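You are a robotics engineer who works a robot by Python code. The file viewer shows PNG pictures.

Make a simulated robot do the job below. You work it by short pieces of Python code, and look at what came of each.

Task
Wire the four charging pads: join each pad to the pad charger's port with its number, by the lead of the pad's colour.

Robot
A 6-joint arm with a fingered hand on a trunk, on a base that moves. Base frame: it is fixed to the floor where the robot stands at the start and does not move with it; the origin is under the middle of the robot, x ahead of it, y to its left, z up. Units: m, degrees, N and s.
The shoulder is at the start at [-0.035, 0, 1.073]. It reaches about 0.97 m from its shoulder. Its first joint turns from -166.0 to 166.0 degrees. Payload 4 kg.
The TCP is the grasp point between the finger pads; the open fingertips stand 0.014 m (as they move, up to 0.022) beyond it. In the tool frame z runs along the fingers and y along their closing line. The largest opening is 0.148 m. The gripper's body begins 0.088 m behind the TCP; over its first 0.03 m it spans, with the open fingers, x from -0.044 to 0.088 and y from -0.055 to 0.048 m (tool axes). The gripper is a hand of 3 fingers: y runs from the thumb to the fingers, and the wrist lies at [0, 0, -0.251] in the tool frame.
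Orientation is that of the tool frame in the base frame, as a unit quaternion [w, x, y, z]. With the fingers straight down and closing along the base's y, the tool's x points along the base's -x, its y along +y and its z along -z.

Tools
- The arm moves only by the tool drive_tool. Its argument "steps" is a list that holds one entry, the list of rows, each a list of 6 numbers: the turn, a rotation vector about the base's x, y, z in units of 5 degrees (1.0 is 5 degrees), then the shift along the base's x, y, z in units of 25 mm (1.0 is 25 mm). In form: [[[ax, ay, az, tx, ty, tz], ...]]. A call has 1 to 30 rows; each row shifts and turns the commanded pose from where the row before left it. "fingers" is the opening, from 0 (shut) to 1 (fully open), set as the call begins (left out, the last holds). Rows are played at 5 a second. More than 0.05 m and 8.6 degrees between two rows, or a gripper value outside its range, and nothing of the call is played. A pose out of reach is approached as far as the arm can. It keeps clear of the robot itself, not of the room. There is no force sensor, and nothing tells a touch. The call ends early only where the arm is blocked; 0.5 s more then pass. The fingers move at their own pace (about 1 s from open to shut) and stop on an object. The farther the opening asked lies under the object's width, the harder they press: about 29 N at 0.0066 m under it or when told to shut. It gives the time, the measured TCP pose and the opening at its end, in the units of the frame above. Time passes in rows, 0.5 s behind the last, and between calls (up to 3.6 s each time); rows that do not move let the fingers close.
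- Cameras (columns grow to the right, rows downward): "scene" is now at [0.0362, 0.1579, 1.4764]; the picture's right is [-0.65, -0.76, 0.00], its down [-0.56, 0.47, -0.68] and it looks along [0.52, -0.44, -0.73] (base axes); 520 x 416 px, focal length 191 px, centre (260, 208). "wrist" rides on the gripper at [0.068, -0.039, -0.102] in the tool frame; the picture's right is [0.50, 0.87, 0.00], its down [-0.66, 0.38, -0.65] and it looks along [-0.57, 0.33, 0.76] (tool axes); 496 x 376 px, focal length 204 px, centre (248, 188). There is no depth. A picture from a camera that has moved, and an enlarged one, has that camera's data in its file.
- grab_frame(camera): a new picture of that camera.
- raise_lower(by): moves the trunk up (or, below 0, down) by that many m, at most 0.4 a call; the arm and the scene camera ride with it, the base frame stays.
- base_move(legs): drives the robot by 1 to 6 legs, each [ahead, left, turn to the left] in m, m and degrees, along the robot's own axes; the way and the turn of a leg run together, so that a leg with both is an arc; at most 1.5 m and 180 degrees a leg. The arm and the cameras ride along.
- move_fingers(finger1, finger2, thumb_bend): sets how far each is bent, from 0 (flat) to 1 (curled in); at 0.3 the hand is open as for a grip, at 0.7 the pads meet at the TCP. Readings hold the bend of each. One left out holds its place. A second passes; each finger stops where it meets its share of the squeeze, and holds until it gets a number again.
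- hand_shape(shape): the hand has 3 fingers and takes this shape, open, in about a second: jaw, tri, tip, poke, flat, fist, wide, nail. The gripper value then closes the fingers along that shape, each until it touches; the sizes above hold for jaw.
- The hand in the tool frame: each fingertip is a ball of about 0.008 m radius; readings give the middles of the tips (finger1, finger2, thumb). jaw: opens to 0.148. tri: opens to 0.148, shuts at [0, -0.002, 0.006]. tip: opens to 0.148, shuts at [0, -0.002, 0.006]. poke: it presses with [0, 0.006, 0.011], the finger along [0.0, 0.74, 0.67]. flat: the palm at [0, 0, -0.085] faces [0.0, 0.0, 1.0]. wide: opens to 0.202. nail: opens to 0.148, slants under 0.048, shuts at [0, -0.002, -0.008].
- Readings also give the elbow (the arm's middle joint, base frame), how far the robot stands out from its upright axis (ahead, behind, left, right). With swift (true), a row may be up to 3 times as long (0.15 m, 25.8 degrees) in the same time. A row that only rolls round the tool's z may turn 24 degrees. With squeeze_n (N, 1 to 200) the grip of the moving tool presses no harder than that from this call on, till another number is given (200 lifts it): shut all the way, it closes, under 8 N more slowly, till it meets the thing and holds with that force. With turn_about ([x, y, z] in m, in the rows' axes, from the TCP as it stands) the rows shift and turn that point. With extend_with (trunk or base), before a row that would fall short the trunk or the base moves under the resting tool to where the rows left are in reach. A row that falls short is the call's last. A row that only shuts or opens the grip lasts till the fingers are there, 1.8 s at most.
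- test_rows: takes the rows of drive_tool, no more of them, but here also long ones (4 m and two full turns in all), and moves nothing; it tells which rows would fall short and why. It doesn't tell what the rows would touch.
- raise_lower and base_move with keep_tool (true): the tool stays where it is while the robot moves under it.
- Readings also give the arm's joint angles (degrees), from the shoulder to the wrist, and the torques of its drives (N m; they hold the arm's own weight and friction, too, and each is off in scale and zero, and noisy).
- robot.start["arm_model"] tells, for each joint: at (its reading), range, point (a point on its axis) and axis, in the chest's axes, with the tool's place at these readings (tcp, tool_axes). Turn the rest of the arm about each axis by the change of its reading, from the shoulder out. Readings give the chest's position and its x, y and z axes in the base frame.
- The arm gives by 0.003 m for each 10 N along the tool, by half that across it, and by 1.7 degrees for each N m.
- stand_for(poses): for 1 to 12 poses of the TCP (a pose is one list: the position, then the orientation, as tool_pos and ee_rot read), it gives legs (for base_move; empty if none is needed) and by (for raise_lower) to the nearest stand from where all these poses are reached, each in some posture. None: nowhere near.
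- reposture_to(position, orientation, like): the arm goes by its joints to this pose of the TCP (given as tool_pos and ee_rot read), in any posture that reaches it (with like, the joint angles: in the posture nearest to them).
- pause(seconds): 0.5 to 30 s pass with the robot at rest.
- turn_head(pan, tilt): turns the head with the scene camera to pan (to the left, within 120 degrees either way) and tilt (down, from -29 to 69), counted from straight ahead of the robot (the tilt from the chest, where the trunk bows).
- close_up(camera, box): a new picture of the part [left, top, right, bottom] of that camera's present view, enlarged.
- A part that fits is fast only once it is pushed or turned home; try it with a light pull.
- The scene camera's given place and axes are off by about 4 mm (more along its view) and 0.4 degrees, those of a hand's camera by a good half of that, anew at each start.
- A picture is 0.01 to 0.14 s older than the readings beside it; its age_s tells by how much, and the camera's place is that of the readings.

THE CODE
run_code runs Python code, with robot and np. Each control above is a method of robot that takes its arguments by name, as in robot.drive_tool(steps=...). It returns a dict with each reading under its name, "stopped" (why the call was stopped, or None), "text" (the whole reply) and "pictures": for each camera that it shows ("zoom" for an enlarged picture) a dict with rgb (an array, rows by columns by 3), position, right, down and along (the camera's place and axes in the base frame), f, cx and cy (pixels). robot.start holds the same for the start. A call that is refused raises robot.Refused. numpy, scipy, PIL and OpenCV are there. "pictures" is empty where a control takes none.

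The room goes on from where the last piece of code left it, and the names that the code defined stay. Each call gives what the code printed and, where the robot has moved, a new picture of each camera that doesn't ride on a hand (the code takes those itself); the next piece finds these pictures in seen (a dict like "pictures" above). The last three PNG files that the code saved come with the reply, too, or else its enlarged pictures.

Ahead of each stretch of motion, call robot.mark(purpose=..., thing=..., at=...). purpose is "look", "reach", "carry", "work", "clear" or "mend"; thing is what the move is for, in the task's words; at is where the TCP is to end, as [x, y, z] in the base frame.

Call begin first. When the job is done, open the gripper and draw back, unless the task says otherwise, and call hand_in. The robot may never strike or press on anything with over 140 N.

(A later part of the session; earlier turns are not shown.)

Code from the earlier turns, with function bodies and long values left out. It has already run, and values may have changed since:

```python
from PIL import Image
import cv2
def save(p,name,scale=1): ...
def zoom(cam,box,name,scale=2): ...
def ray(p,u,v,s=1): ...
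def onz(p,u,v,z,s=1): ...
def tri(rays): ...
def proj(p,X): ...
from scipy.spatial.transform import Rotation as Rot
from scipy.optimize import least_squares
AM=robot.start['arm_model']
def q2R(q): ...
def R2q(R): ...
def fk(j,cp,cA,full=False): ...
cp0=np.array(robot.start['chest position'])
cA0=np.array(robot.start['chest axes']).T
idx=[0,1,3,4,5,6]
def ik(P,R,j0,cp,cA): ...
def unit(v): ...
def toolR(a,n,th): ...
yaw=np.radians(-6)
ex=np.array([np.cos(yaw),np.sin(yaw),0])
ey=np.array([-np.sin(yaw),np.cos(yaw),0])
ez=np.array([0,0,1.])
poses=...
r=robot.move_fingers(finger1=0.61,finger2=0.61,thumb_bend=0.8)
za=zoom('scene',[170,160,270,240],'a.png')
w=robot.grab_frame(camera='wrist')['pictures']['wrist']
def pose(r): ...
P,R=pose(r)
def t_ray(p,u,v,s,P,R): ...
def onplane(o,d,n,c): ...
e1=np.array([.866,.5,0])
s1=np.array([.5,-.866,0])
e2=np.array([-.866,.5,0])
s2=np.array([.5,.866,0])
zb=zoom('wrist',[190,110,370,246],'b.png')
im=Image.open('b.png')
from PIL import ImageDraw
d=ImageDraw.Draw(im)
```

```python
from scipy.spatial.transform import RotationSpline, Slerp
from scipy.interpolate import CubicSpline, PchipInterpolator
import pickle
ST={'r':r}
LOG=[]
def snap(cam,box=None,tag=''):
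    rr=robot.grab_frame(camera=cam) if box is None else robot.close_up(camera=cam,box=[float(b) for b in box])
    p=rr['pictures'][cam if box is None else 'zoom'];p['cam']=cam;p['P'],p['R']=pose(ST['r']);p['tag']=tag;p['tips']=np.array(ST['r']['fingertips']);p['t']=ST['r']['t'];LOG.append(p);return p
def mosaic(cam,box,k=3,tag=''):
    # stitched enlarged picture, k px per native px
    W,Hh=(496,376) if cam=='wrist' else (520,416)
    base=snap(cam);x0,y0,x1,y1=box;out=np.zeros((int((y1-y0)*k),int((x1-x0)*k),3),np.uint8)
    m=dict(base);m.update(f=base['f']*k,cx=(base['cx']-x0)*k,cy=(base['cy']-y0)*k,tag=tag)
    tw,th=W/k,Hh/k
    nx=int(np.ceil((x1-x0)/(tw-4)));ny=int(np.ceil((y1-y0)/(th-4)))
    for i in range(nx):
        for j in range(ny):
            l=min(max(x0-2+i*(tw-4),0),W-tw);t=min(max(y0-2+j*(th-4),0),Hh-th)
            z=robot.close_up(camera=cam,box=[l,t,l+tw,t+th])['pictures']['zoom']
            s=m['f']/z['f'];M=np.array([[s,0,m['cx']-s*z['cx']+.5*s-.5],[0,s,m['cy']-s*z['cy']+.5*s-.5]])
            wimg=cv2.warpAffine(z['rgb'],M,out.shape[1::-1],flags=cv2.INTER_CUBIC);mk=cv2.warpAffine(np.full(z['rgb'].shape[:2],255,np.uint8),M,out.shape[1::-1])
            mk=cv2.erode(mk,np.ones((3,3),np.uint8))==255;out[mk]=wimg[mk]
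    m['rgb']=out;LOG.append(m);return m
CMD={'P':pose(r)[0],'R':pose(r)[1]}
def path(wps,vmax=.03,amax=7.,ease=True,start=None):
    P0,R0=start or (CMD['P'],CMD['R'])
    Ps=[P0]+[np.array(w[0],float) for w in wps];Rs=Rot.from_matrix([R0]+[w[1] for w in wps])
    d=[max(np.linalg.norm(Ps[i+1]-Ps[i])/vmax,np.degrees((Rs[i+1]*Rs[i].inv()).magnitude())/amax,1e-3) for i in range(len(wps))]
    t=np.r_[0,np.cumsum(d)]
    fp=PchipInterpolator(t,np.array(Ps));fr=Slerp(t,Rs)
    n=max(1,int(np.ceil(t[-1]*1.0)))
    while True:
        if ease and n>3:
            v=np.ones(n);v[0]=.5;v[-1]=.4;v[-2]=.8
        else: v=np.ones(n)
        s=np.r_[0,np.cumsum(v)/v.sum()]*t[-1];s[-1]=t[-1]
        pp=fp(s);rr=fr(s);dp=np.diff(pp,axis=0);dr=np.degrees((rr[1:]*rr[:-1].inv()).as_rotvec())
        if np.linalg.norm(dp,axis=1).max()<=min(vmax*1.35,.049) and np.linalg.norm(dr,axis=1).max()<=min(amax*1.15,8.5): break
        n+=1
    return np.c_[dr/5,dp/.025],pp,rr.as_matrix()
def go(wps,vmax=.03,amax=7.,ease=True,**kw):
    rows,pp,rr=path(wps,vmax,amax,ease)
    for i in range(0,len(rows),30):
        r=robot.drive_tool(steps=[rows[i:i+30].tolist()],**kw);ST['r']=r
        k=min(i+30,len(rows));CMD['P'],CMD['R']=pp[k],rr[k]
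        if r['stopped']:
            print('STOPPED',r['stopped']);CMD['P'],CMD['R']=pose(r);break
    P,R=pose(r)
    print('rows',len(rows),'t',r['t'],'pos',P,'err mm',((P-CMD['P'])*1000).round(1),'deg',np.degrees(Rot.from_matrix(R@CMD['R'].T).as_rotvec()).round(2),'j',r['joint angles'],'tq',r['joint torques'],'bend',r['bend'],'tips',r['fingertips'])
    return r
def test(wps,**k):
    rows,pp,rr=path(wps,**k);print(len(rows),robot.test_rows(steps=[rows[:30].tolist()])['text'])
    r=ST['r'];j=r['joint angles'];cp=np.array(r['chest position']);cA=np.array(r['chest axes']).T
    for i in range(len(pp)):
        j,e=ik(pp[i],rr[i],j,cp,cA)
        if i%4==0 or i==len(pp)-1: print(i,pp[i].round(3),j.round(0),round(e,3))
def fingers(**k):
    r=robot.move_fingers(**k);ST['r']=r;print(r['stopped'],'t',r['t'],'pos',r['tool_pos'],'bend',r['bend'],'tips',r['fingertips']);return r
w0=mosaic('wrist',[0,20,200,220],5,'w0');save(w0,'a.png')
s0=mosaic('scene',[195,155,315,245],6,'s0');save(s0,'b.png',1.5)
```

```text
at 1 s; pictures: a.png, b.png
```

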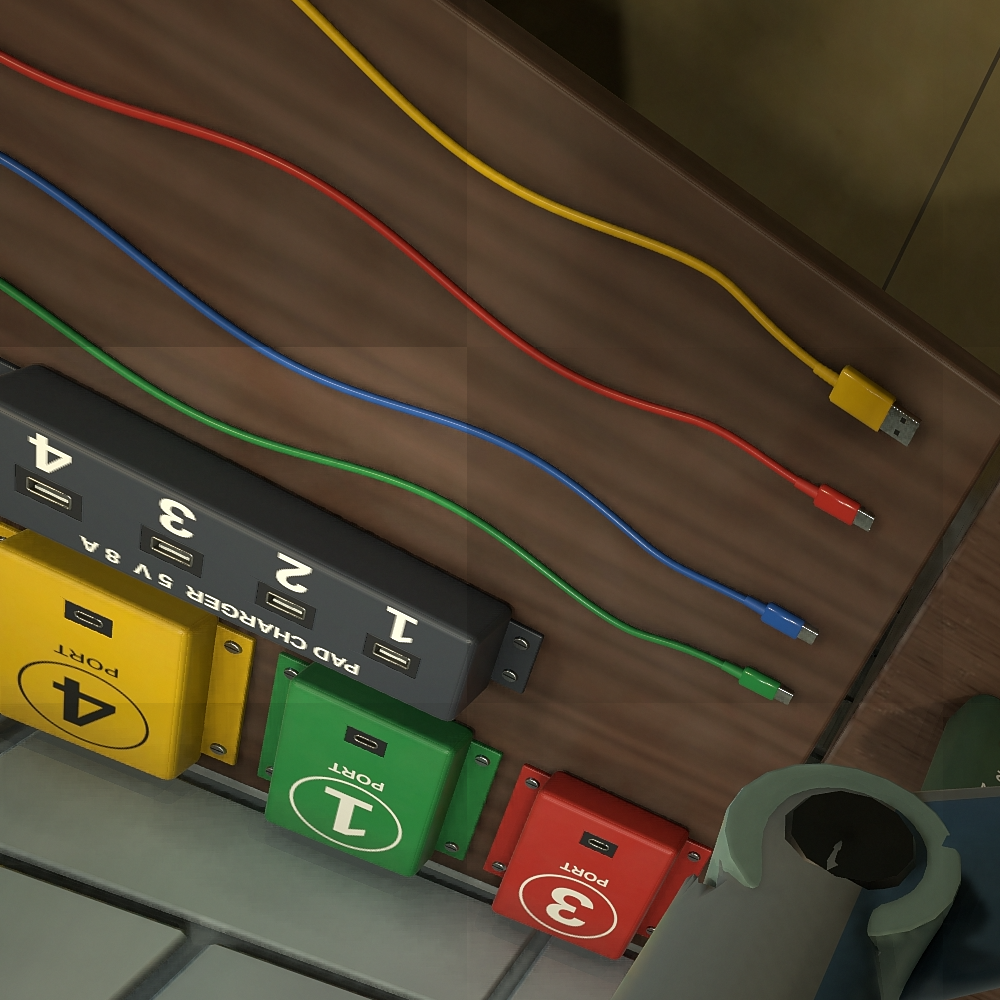

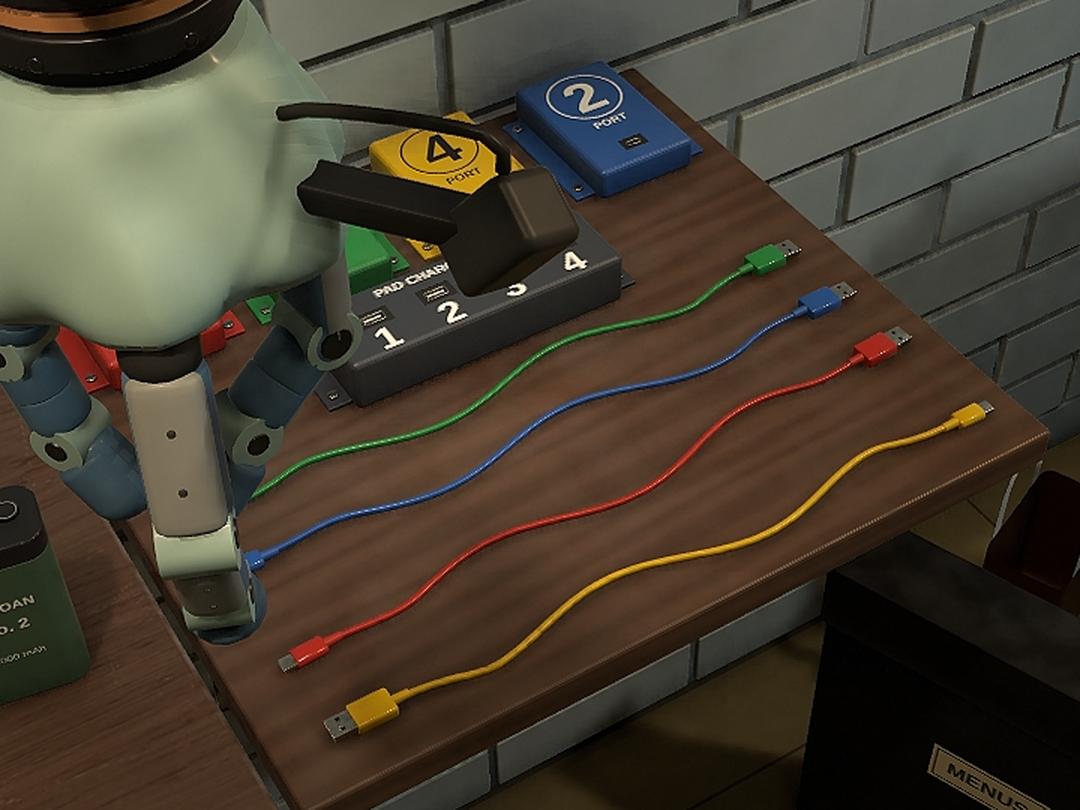

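```python
for n,uv in dict(p1=(392,655),p2=(286,605)).items():
    uv2={'p1':(372,318),'p2':(434,294)}[n];print(n,tri([ray(w0,*uv),ray(s0,*uv2,1.5)]))
print('screw',tri([ray(w0,521,643),ray(s0,333,397,1.5)]))
print('yA',tri([ray(w0,860,402),ray(s0,373,706,1.5)]))
print('rC',tri([ray(w0,836,507),ray(s0,311,647,1.5)]))
for n,uv in dict(gCrear=(742,676),gCfront=(777,693),gCtip=(792,697)).items(): print(n,onz(w0,*uv,.818))
print('charger corner',onz(w0,478,638,.845),onz(w0,452,720,.845))
Rpick=toolR(ey,ez,50)
Rmid=Rot.from_rotvec(ex*np.radians(25)).as_matrix()@Rot.from_euler('z',-95,degrees=True).as_matrix()@CMD['R']
print(Rmid,Rpick)
test([([.52,-.03,1.0],Rmid),([.612,-.07,.885],Rpick)],amax=7.5)
```

```text
p1 (array([ 0.5613, -0.1568,  0.9398]), [0.0018652886919153994, 0.0018652886919156275])
p2 (array([ 0.3719, -0.0662,  1.131 ]), [0.0019125365849726047, 0.0019125365849725145])
screw (array([ 0.6122, -0.1566,  0.8518]), [0.003479258499243815, 0.0034792584992438457])
yA (array([ 0.4638, -0.0699,  0.8111]), [0.003594596192006345, 0.003594596192006462])
rC (array([ 0.5049, -0.0643,  0.8215]), [0.0036928452437203587, 0.0036928452437205105])
gCrear [ 0.6143 -0.0786  0.818 ]
gCfront [ 0.6156 -0.0621  0.818 ]
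gCtip [ 0.6143 -0.0553  0.818 ]
charger corner [ 0.6294 -0.1759  0.845 ] [ 0.6821 -0.1829  0.845 ]
[[ 0.0754  0.9962  0.0442]
 [ 0.9032 -0.087   0.4203]
 [ 0.4225  0.0082 -0.9063]] [[ 0.9945 -0.0672  0.0801]
 [-0.1045 -0.6393  0.7618]
 [-0.     -0.766  -0.6428]]
26 every row is in reach
fingertips at the last pose, as now bent (base frame): [[0.636, -0.074, 0.87], [0.586, -0.069, 0.87], [0.611, -0.077, 0.883]]
0 [0.344 0.035 1.13 ] [ -6.  -9.   0. 107.  -1.  73. -84.] 0.0
4 [0.402 0.014 1.093] [  2.   3.   0.  99.   7.  73. -69.] 0.0
8 [ 0.46  -0.007  1.051] [  9.  14.   0.  90.  17.  73. -49.] 0.0
12 [ 0.509 -0.026  1.011] [ 14.  23.   0.  86.  27.  70. -29.] 0.0
16 [ 0.548 -0.041  0.972] [17. 35.  0. 74. 33. 75. -4.] 0.0
20 [ 0.581 -0.055  0.933] [20. 47.  0. 61. 40. 83. 23.] 0.0
24 [ 0.606 -0.067  0.896] [22. 56.  0. 53. 49. 85. 49.] 0.0
26 [ 0.612 -0.07   0.885] [23. 58.  0. 52. 51. 84. 56.] 0.0
at 1 s; pictures: scene
```

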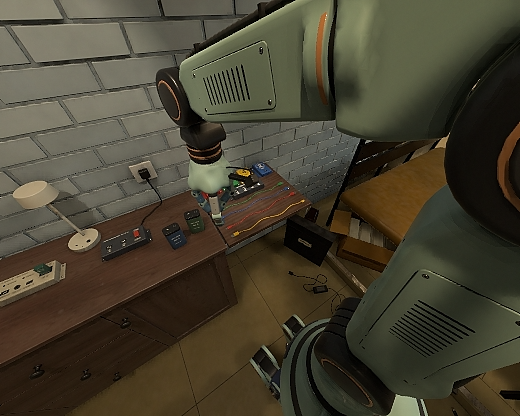

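```python
robot.mark(purpose='reach',thing='green lead, small plug',at=[0.615,-0.074,0.825])
r=go([([.52,-.03,1.0],Rmid)],amax=7.5)
w1=mosaic('wrist',[0,0,496,376],3,'w1');save(w1,'a.png',.8)
s1_=mosaic('scene',[195,155,315,245],6,'s1');save(s1_,'b.png',1.5)
```

```text
rows 13 t 4.4 pos [ 0.5197 -0.0286  1.0021] err mm [-0.3  1.4  2.1] deg [ 0.04  0.29 -0.19] j [14.8, 24.2, 0.0, 85.5, 29.5, 67.9, -22.5] tq [0.97, -18.75, 0.41, -6.51, 0.32, -0.03, -0.07] bend [0.61, 0.61, 0.83] tips [[0.0204, 0.0128, 0.0058], [-0.0211, 0.0123, 0.0063], [0.0001, 0.0115, -0.0141]]
at 4 s; pictures: scene, a.png, b.png
```

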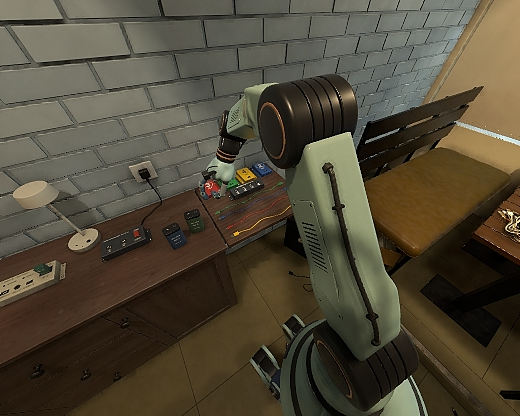

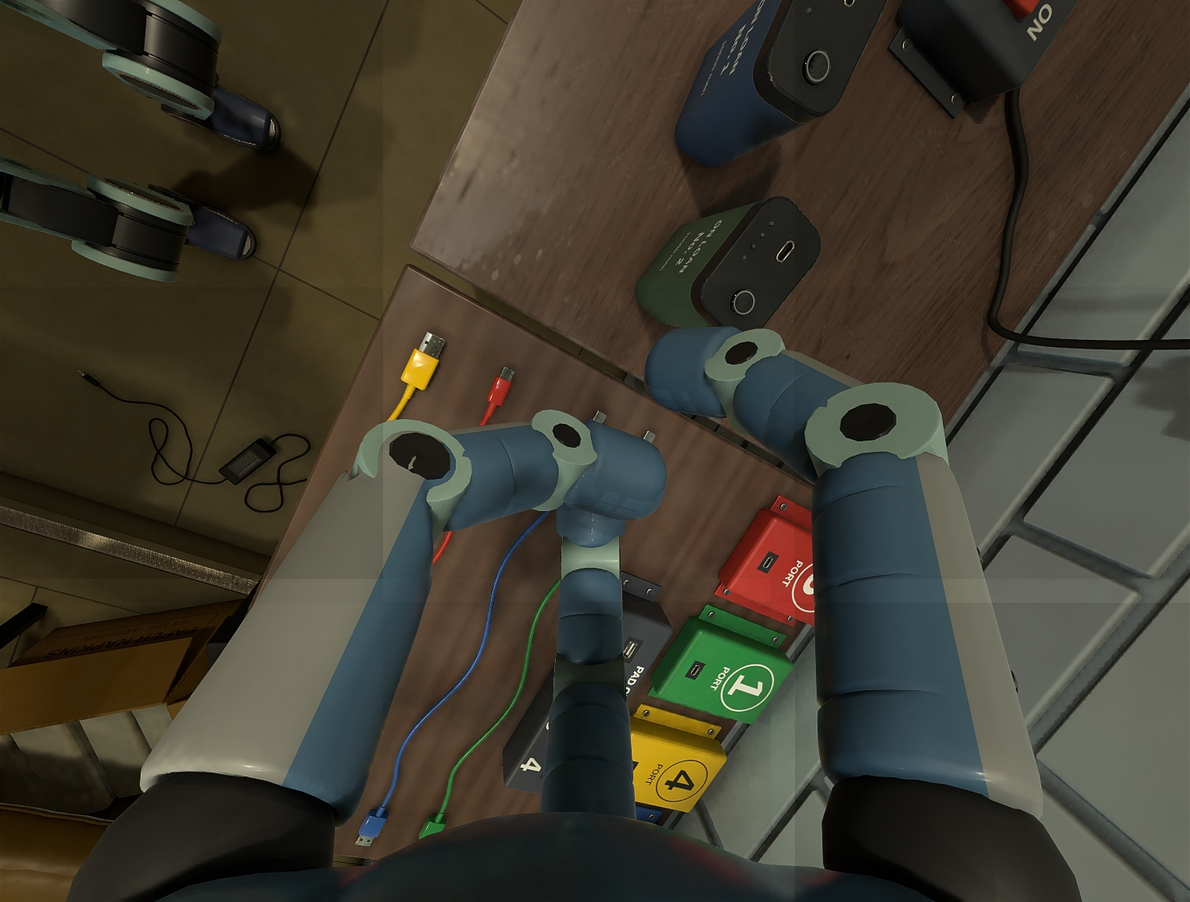

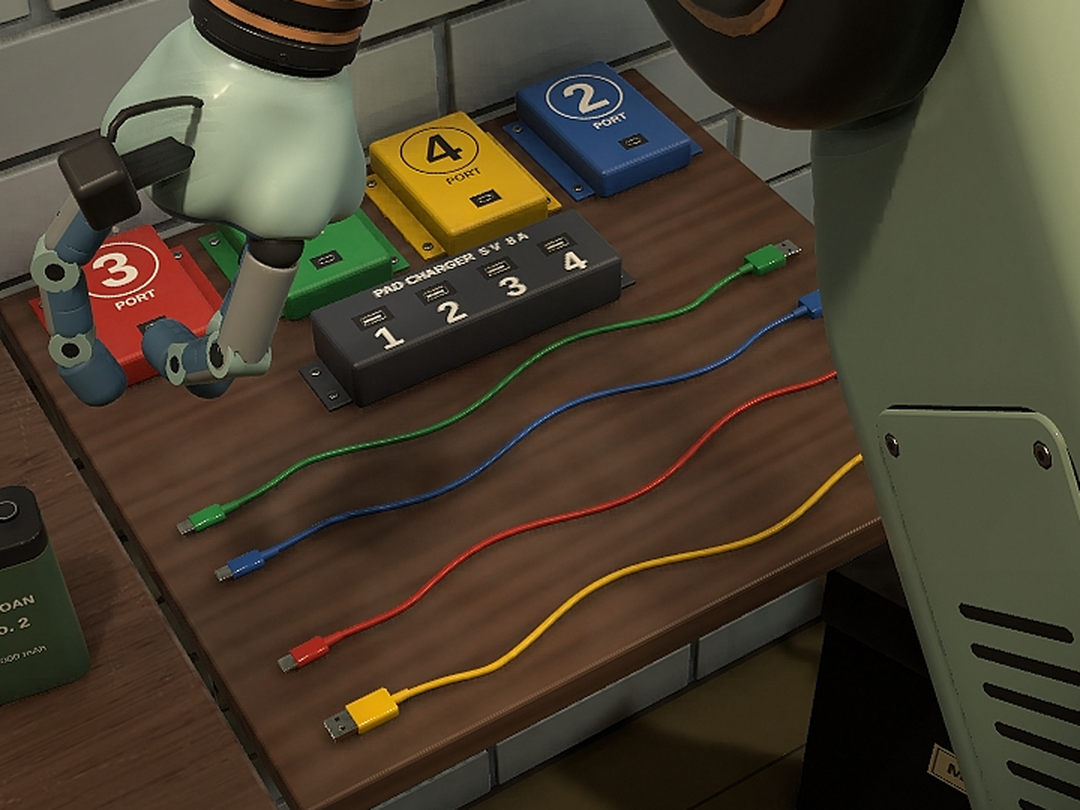

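```python
w1a=mosaic('wrist',[205,195,345,345],6,'w1a');save(w1a,'a.png',1)
w1b=mosaic('wrist',[155,125,285,200],8,'w1b');save(w1b,'b.png',1)
print(w1['position'],w1a['position'],r['tool_pos'])
print(robot.grab_frame(camera='wrist').keys())
zA=snap('wrist',[168,134,192,152]);save(zA,'c.png',2)
```

```text
[ 0.4802 -0.0066  1.1226] [ 0.4802 -0.0066  1.1226] [0.5197, -0.0286, 1.0021]
dict_keys(['stopped', 'text', 'taken', 'pictures'])
at 4 s; pictures: a.png, b.png, c.png
```

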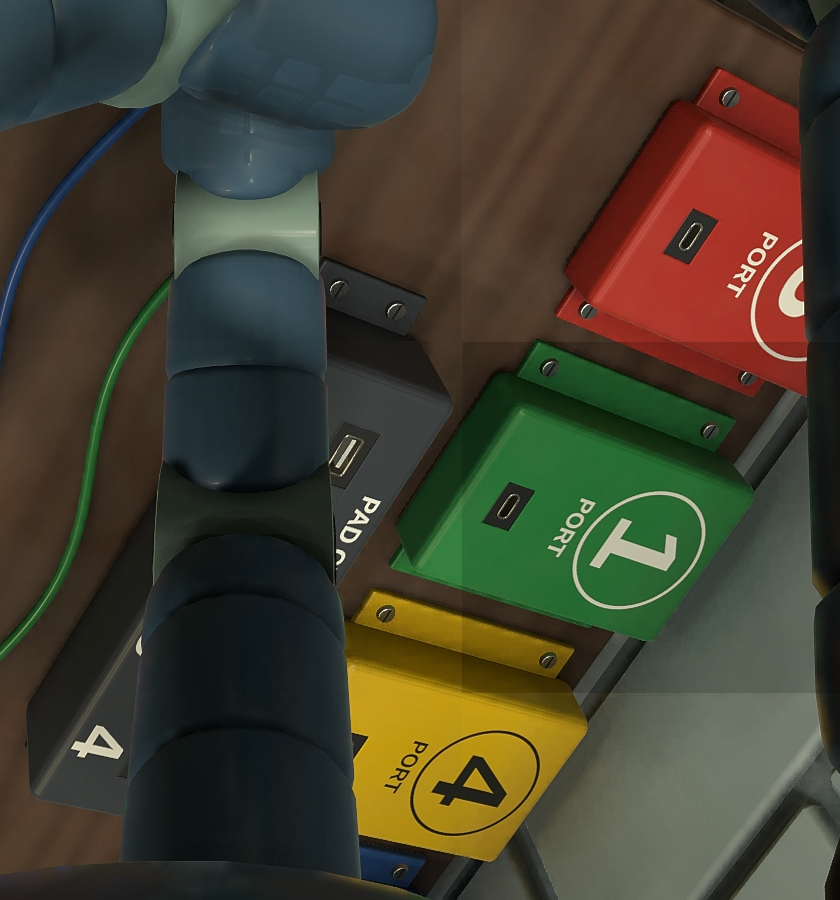

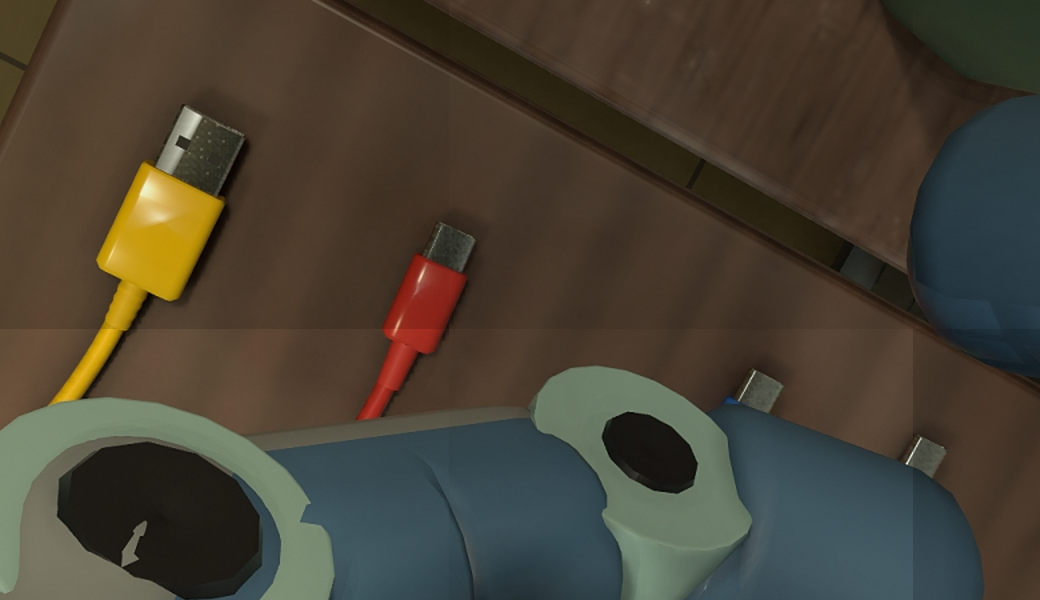

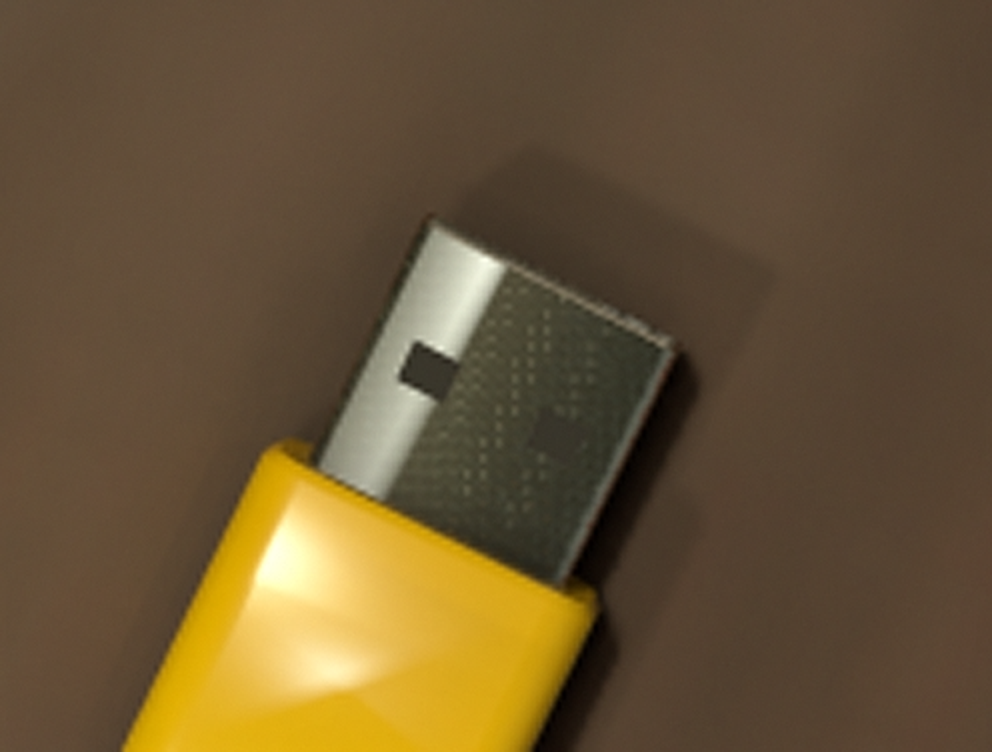

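```python
def camR(p): return np.c_[p['right'],p['down'],p['along']]
def ortho(M):
    U,_,V=np.linalg.svd(M);return U@V
P_,R_=w0['P'],w0['R']
CT=R_.T@(w0['position']-P_);CR=R_.T@ortho(camR(w0));print(CT,CR)
P_,R_=w1['P'],w1['R'];print(R_.T@(w1['position']-P_),R_.T@ortho(camR(w1)))
CAL={'wrist':np.zeros(6),'scene':np.zeros(6)}
def cor(p,c=None):
    c=CAL[p['cam']] if c is None else c
    Rc=ortho(camR(p));R2=Rc@Rot.from_rotvec(c[3:]).as_matrix()
    q=dict(p);q.update(position=np.array(p['position'])+Rc@c[:3],right=R2[:,0],down=R2[:,1],along=R2[:,2]);return q
OBS=[]
def add(p,s,**k):
    for n,uv in k.items(): OBS.append((n,p,np.array(uv,float)/s))
add(w0,1,p1=(392,655),p2=(286,605),p3=(171,551),p4=(47,492),gpad=(366,741),ypad=(88,619),rpad=(598,844),chs1=(521,643),chs2=(510,675),gs1=(482,760),gs2=(453,847),ys1=(233,647),ys2=(218,748),rs1=(531,783),rs2=(499,866),rs3=(694,856),yAt=(912,434),rCt=(871,522),gCt=(791,698),bCt=(816,636))
add(w1a,1,p1=(349,455),gpad=(509,506),rpad=(691,236),chs1=(339,288),chs2=(396,311),gs1=(549,368),gs2=(710,431),ys1=(386,614),ys2=(548,661),rs3=(730,97),rs1=(588,310),rs2=(747,378),bs2=(400,872))
add(w1b,1,yAt=(215,119),rCt=(458,230),bCt=(768,377),gCt=(931,443))
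add(s1_,1.5,p1=(372,318),p2=(434,294),p3=(496,269),p4=(556,244),gpad=(325,260),ypad=(485,198),bpad=(632,142),chs1=(333,397),chs2=(316,372),ys1=(427,247),ys2=(372,184),bs1=(577,190),bs2=(516,129),gs2=(217,240),rs2=(178,253),yAt=(329,729),rCt=(280,664),bCt=(217,575),gCt=(179,528))
GROUPS=[['p1','p2','p3','p4'],['gpad','ypad','rpad','bpad'],['chs1','chs2','gs1','gs2','ys1','ys2','rs1','rs2','rs3','bs1','bs2'],['rCt','gCt','bCt']]
PT={}
def BA(verbose=True):
    names=sorted({o[0] for o in OBS});poses_=sorted({(o[1]['cam'],tuple(np.round(o[1]['position'],4))) for o in OBS})
    x0=np.r_[np.zeros(12),np.concatenate([PT.get(n,onz([o for o in OBS if o[0]==n][0][1],*[o for o in OBS if o[0]==n][0][2],.82)) for n in names]),np.zeros(6*len(poses_))]
    N=len(names)
    pk=[poses_.index((o[1]['cam'],tuple(np.round(o[1]['position'],4)))) for o in OBS];ni=[names.index(o[0]) for o in OBS]
    Rcs=np.array([ortho(camR(o[1])) for o in OBS]);pos=np.array([o[1]['position'] for o in OBS]);isw=np.array([o[1]['cam']=='wrist' for o in OBS])
    ff=np.array([o[1]['f'] for o in OBS]);uv=np.array([[(o[2][0]-o[1]['cx'])/o[1]['f'],(o[2][1]-o[1]['cy'])/o[1]['f']] for o in OBS])
    def f(x):
        X=x[12:12+3*N].reshape(-1,3);D=x[12+3*N:].reshape(-1,6)
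        c=np.where(isw[:,None],x[:6],x[6:12])+D[pk]
        q=np.einsum('nji,nj->ni',Rcs,X[ni]-pos)-c[:,:3];q=Rot.from_rotvec(c[:,3:]).inv().apply(q)
        e=((q[:,:2]/q[:,2:]-uv)/0.0009).ravel()
        pri=np.r_[x[:3]/.0025,x[3:6]/np.radians(.25),x[6:9]/[.004,.004,.006],x[9:12]/np.radians(.4),(D/np.r_[[.0003]*3,[np.radians(.06)]*3]).ravel()]
        g=[]
        for G in GROUPS:
            zz=[X[names.index(n),2] for n in G if n in names];g+=list((np.array(zz)-np.mean(zz))/.0002)
        return np.r_[e,pri,g]
    s=least_squares(f,x0,x_scale=.001,loss='soft_l1',f_scale=2);x=s.x
    CAL['wrist']=x[:6];CAL['scene']=x[6:12]
    cov=np.linalg.inv(s.jac.T@s.jac);sd=np.sqrt(np.diag(cov))
    for i,n in enumerate(names):
        PT[n]=x[12+3*i:15+3*i]
        if verbose: print(n,PT[n],(sd[12+3*i:15+3*i]*1000).round(1))
    e=f(x)[:2*len(OBS)].reshape(-1,2)
    print('wrist',x[:3]*1000,np.degrees(x[3:6]),'sd',sd[:3]*1000,'scene',x[6:9]*1000,np.degrees(x[9:12]),'rms',np.sqrt((e**2).mean()))
    for o,ee in zip(OBS,e):
        if np.abs(ee).max()>2.5: print('out',o[0],o[1]['tag'],ee)
BA()
```

```text
[ 0.069  -0.0383 -0.1032] [[ 0.4985 -0.6564 -0.5663]
 [ 0.8669  0.3771  0.326 ]
 [-0.0004 -0.6534  0.757 ]]
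[ 0.0676 -0.041  -0.1016] [[ 0.499  -0.6558 -0.5665]
 [ 0.8666  0.3766  0.3274]
 [-0.0014 -0.6543  0.7562]]
bCt [ 0.5814 -0.0547  0.8083] [1.7 0.9 3.6]
bpad [ 0.7035 -0.4384  0.8278] [4.  3.8 4.1]
bs1 [ 0.7057 -0.3949  0.8101] [3.7 3.2 3.9]
bs2 [ 0.7799 -0.4052  0.8101] [3.8 3.2 3.9]
chs1 [ 0.6516 -0.1726  0.8101] [2.5 1.5 3.9]
chs2 [ 0.6733 -0.1756  0.8101] [2.7 1.5 3.9]
gCt [ 0.6206 -0.0563  0.8083] [2.  1.  3.6]
gpad [ 0.7315 -0.2247  0.8278] [3.5 2.1 4.1]
gs1 [ 0.7352 -0.183   0.8101] [3.1 1.7 3.9]
gs2 [ 0.8083 -0.1926  0.8101] [3.7 1.9 3.9]
p1 [ 0.6638 -0.2111  0.8361] [2.6 1.7 3.7]
p2 [ 0.6583 -0.2508  0.8361] [2.8 1.9 3.7]
p3 [ 0.6533 -0.2911  0.8361] [2.8 2.2 3.7]
p4 [ 0.6479 -0.3313  0.8361] [2.9 2.5 3.7]
rCt [ 0.5136 -0.0484  0.8083] [1.3 0.8 3.6]
rpad [ 0.7457 -0.1183  0.8278] [3.5 1.5 4.1]
rs1 [ 0.7386 -0.1595  0.8101] [3.1 1.6 3.9]
rs2 [ 0.8114 -0.1693  0.8101] [3.7 1.8 3.9]
rs3 [ 0.7496 -0.0764  0.8101] [3.2 1.4 3.9]
yAt [ 0.4668 -0.0444  0.811 ] [1.  0.8 3.4]
ypad [ 0.7177 -0.3317  0.8278] [3.7 2.8 4.1]
ys1 [ 0.7211 -0.2893  0.8101] [3.2 2.3 3.9]
ys2 [ 0.7937 -0.2992  0.8101] [3.8 2.5 3.9]
wrist [1.1276 0.7272 0.9371] [ 0.1847 -0.0064  0.064 ] sd [1.2638 1.2634 2.2339] scene [-1.9919 -1.7189 -3.3649] [-0.0798 -0.2139 -0.3994] rms 0.5067424604635868
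at 4 s; pictures: none, as the robot has not moved
```

```python
for n,uvs,z in [('C body',[(416,255),(466,276),(432,354),(384,334)],.809),('C metal',[(440,222),(476,237),(461,273),(424,257)],.808),('A body',[(146,162),(225,198),(177,301),(97,263)],.811),('A metal',[(185,104),(246,135),(217,197),(156,168)],.811)]:
    X=np.array([onz(cor(w1b),*uv,z) for uv in uvs]);print(n,np.linalg.norm(X-np.roll(X,1,0),axis=1)*1000)
yaw=np.radians(-7.5);ex=np.array([np.cos(yaw),np.sin(yaw),0]);ey=np.array([-np.sin(yaw),np.cos(yaw),0])
a=onz(cor(w0),791,698,.8083)-onz(cor(w0),728,668,.8083);print(a,unit(a))
a=unit([0.0,1,0])
PIN=np.array([0,.009,.007])
Rp=toolR(a,ez,50);G=np.array([.6206,-.0755,.8135])
Pg=G-Rp@PIN
r=go([(Pg-Rp[:,2]*.05+[0,0,.005],Rp)],amax=7.5)
w2=mosaic('wrist',[0,0,496,376],3,'w2');save(w2,'a.png',.8)
s2_=mosaic('scene',[195,155,315,245],6,'s2');save(s2_,'b.png',1.5)
```

```text
C body [16.402  10.0863 16.5404  9.7762]
C metal [7.3252 7.2458 7.48   7.5239]
A body [20.5024 14.519  21.0984 14.9913]
A metal [12.6015 11.3541 12.4395 11.3024]
[0.002  0.0303 0.    ] [0.0663 0.9978 0.    ]
rows 12 t 7.3 pos [ 0.6205 -0.1124  0.8621] err mm [-0.1  1.   0.1] deg [ 0.05  0.2  -0.16] j [24.9, 77.1, 0.0, 16.5, 48.8, 100.6, 63.9] tq [2.08, -26.41, 0.12, -6.92, 0.79, 0.31, -0.06] bend [0.61, 0.61, 0.83] tips [[0.0204, 0.0128, 0.0058], [-0.0211, 0.0123, 0.0063], [0.0001, 0.0118, -0.0153]]
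at 7 s; pictures: scene, a.png, b.png
```

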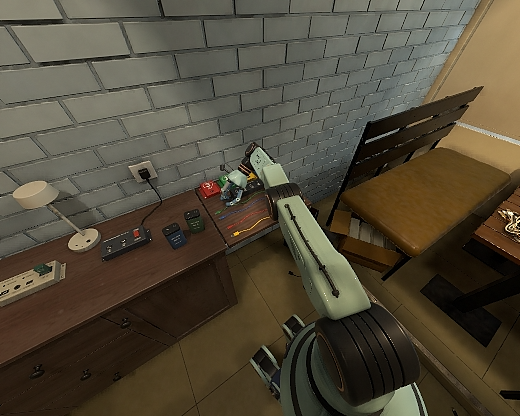

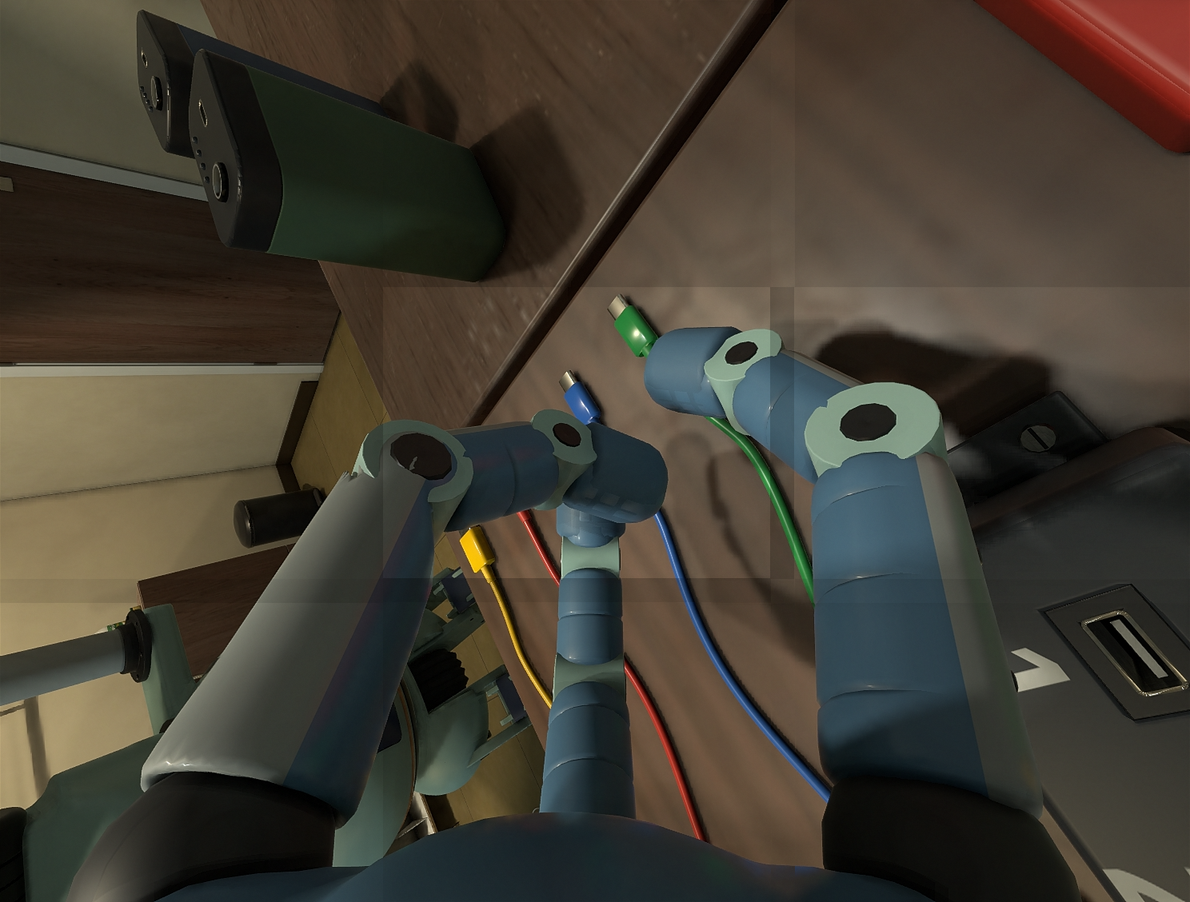

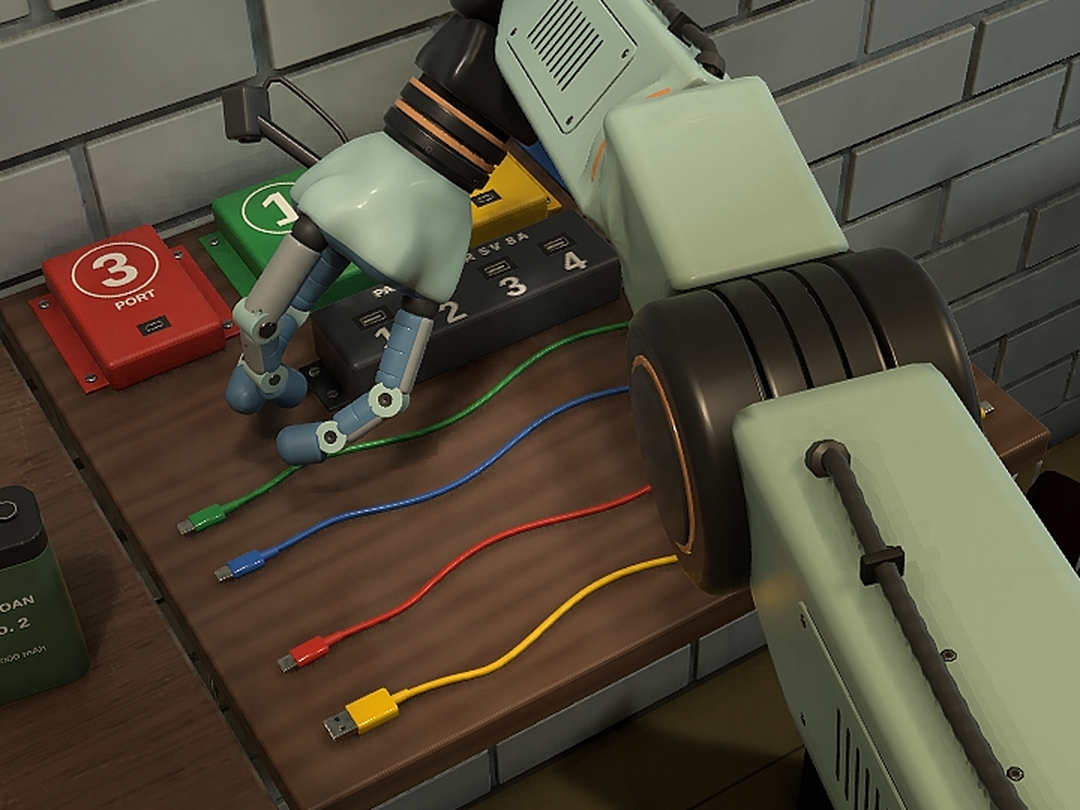

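```python
w2a=snap('wrist',[222,110,304,172],'w2a');save(w2a,'a.png',2)
w2b=mosaic('wrist',[400,160,496,310],6,'w2b');save(w2b,'b.png',1)
s2b=mosaic('scene',[195,175,255,225],6,'s2b');save(s2b,'c.png',3)
print(w2['R'].T@(w2['position']-w2['P']))
```

```text
[ 0.066  -0.0401 -0.1022]
at 7 s; pictures: a.png, b.png, c.png
```

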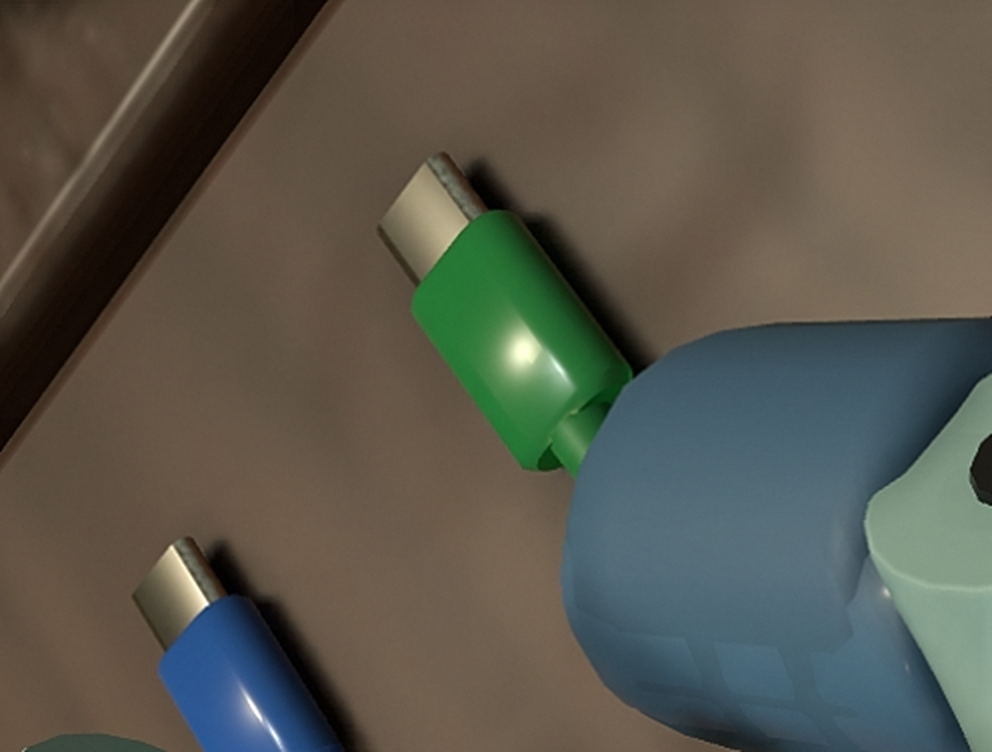

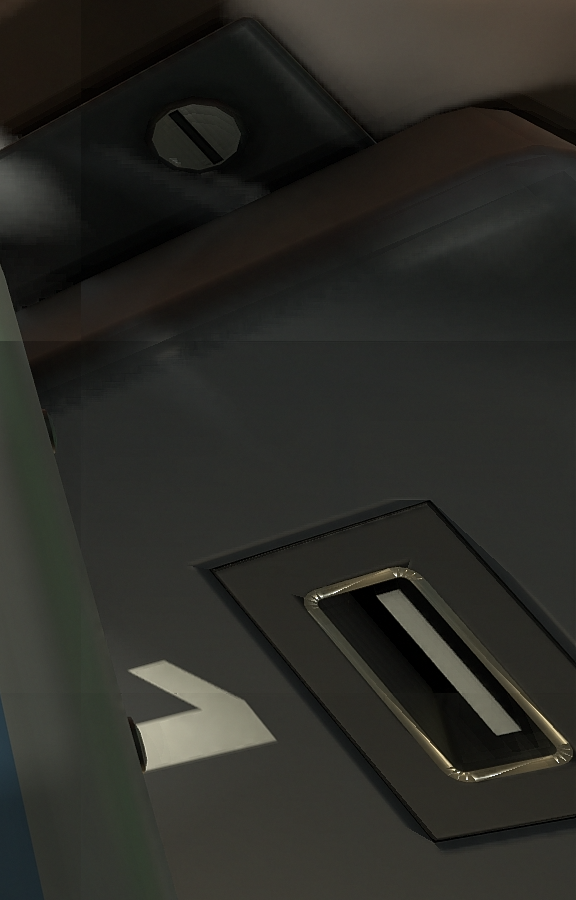

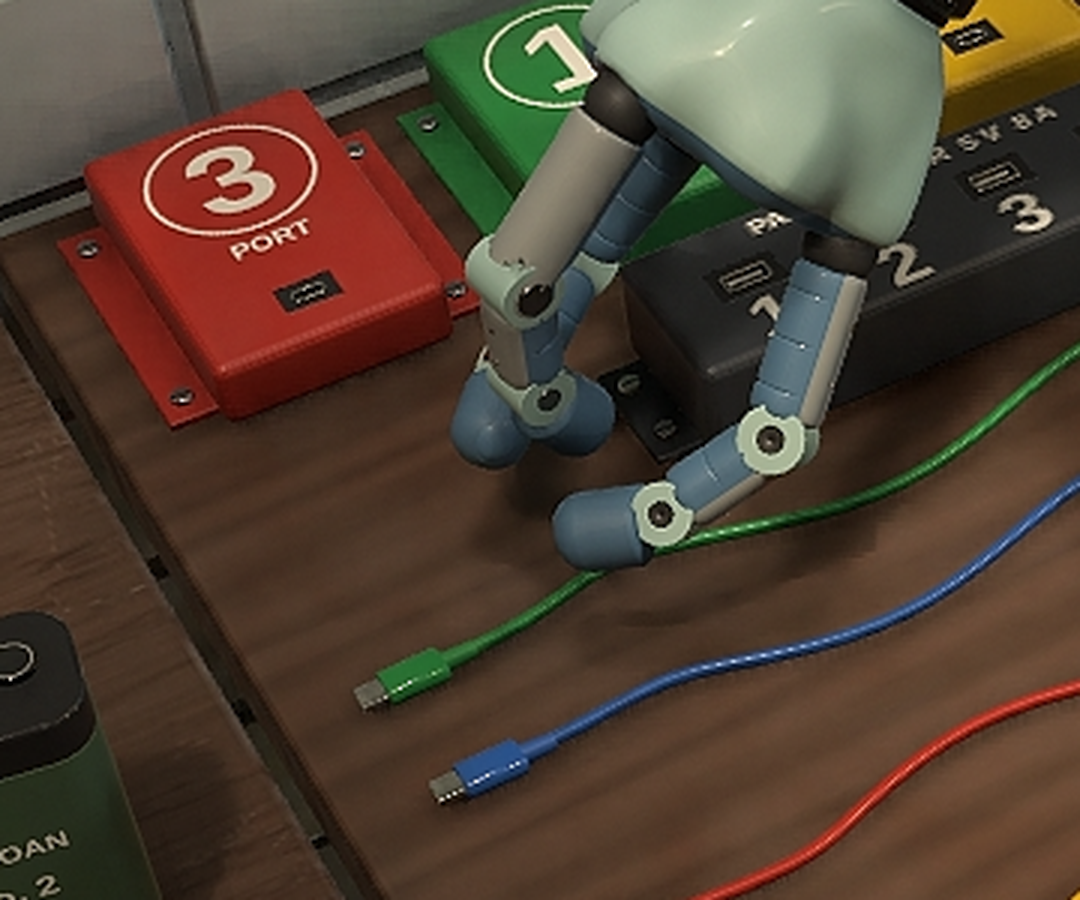

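```python
add(w2a,2,gCt=(404,192),bCt=(155,567));add(w2b,1,chs2=(195,137),p1=(437,673));add(s2b,3,rpad=(309,291),rs3=(181,397),rs2=(356,150),rs1=(456,290),gs2=(429,123),gCt=(360,697),bCt=(436,790))
BA()
u=proj(cor(s0),PT['yAt'])/6+[195,155]
ims=[snap('scene',[u[0]-4,u[1]-5,u[0]+8.5,u[1]+5])['rgb'].astype(float) for i in range(4)]
Image.fromarray(np.clip(np.mean(ims,0)*1.5,0,255).astype(np.uint8)).resize((1040,832),Image.LANCZOS).save('a.png')
```

```text
bCt [ 0.5814 -0.0552  0.8065] [0.6 0.9 1.3]
bpad [ 0.7022 -0.4389  0.8253] [3. 3. 2.]
bs1 [ 0.7051 -0.3959  0.8071] [2.4 2.5 1.3]
bs2 [ 0.7795 -0.4069  0.8071] [2.2 2.4 1.3]
chs1 [ 0.6518 -0.1735  0.8071] [1.  1.3 1.3]
chs2 [ 0.6736 -0.1767  0.8071] [1.  1.3 1.3]
gCt [ 0.6206 -0.0568  0.8065] [0.7 1.  1.3]
gpad [ 0.7311 -0.2255  0.8253] [2.1 1.9 2. ]
gs1 [ 0.7354 -0.1842  0.8071] [1.4 1.5 1.3]
gs2 [ 0.8085 -0.194   0.8071] [1.7 1.7 1.3]
p1 [ 0.6606 -0.2098  0.8371] [1.1 1.5 1.3]
p2 [ 0.6546 -0.2492  0.8371] [1.3 1.6 1.3]
p3 [ 0.6494 -0.2891  0.8371] [1.4 1.7 1.3]
p4 [ 0.644  -0.3289  0.8371] [1.5 1.8 1.3]
rCt [ 0.5137 -0.0486  0.8065] [0.5 0.8 1.3]
rpad [ 0.7457 -0.1192  0.8253] [2.  1.5 2. ]
rs1 [ 0.7389 -0.1606  0.8071] [1.3 1.5 1.3]
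rs2 [ 0.8117 -0.1707  0.8071] [1.7 1.7 1.3]
rs3 [ 0.7501 -0.0775  0.8071] [1.3 1.3 1.3]
yAt [ 0.4671 -0.0444  0.809 ] [0.5 0.7 1.7]
ypad [ 0.7169 -0.3324  0.8253] [2.4 2.3 2. ]
ys1 [ 0.721  -0.2904  0.8071] [1.6 1.8 1.3]
ys2 [ 0.7936 -0.3006  0.8071] [1.9 2.  1.3]
wrist [ 1.0131 -0.102   3.5722] [ 0.1637 -0.1043  0.215 ] sd [0.8464 1.1132 1.5905] scene [-3.0876 -0.7829 -1.4872] [-0.1278 -0.1264 -0.2203] rms 0.5433395957264354
out p1 w1a [-2.5662  0.327 ]
at 7 s; pictures: a.png
```

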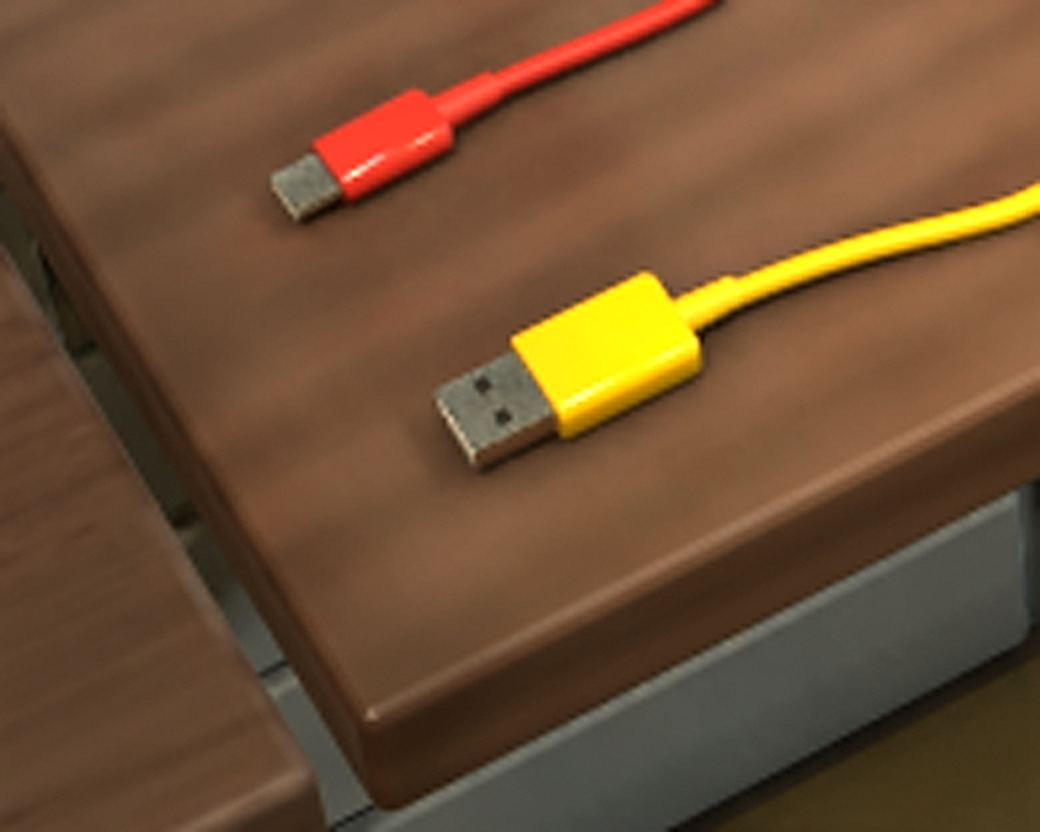

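```python
zs=[snap('scene',[u[0]-4,u[1]-5,u[0]+8.5,u[1]+5]) for i in range(8)]
zz=dict(zs[0]);zz['rgb']=np.mean([z['rgb'].astype(np.float32) for z in zs],0)
print(zz['f'],zz['rgb'].shape)
def warp(p,o,e1,e2,half=(.01,.01),res=.00005):
    p=cor(p);nx,ny=int(2*half[0]/res),int(2*half[1]/res)
    X=np.array(o)+((np.arange(nx)-nx/2+.5)*res)[None,:,None]*np.array(e1)+((np.arange(ny)-ny/2+.5)*res)[:,None,None]*np.array(e2)
    q=X-p['position'];d=q@p['along']
    mu=(p['cx']+p['f']*(q@p['right'])/d-.5).astype(np.float32);mv=(p['cy']+p['f']*(q@p['down'])/d-.5).astype(np.float32)
    return cv2.remap(p['rgb'],mu,mv,cv2.INTER_CUBIC)
c=zz['rgb'][170:250,200:300]
Image.fromarray(np.clip(c*1.5,0,255).astype(np.uint8)).resize((1000,800),Image.BICUBIC).save('a.png')
im=warp(w2b,PT['p1'],-ey,-ex,(.013,.009),.00003);Image.fromarray(np.clip(im*1.8,0,255).astype(np.uint8)).save('b.png')
```

```text
3054.3 (416, 520, 3)
at 7 s; pictures: a.png, b.png
```

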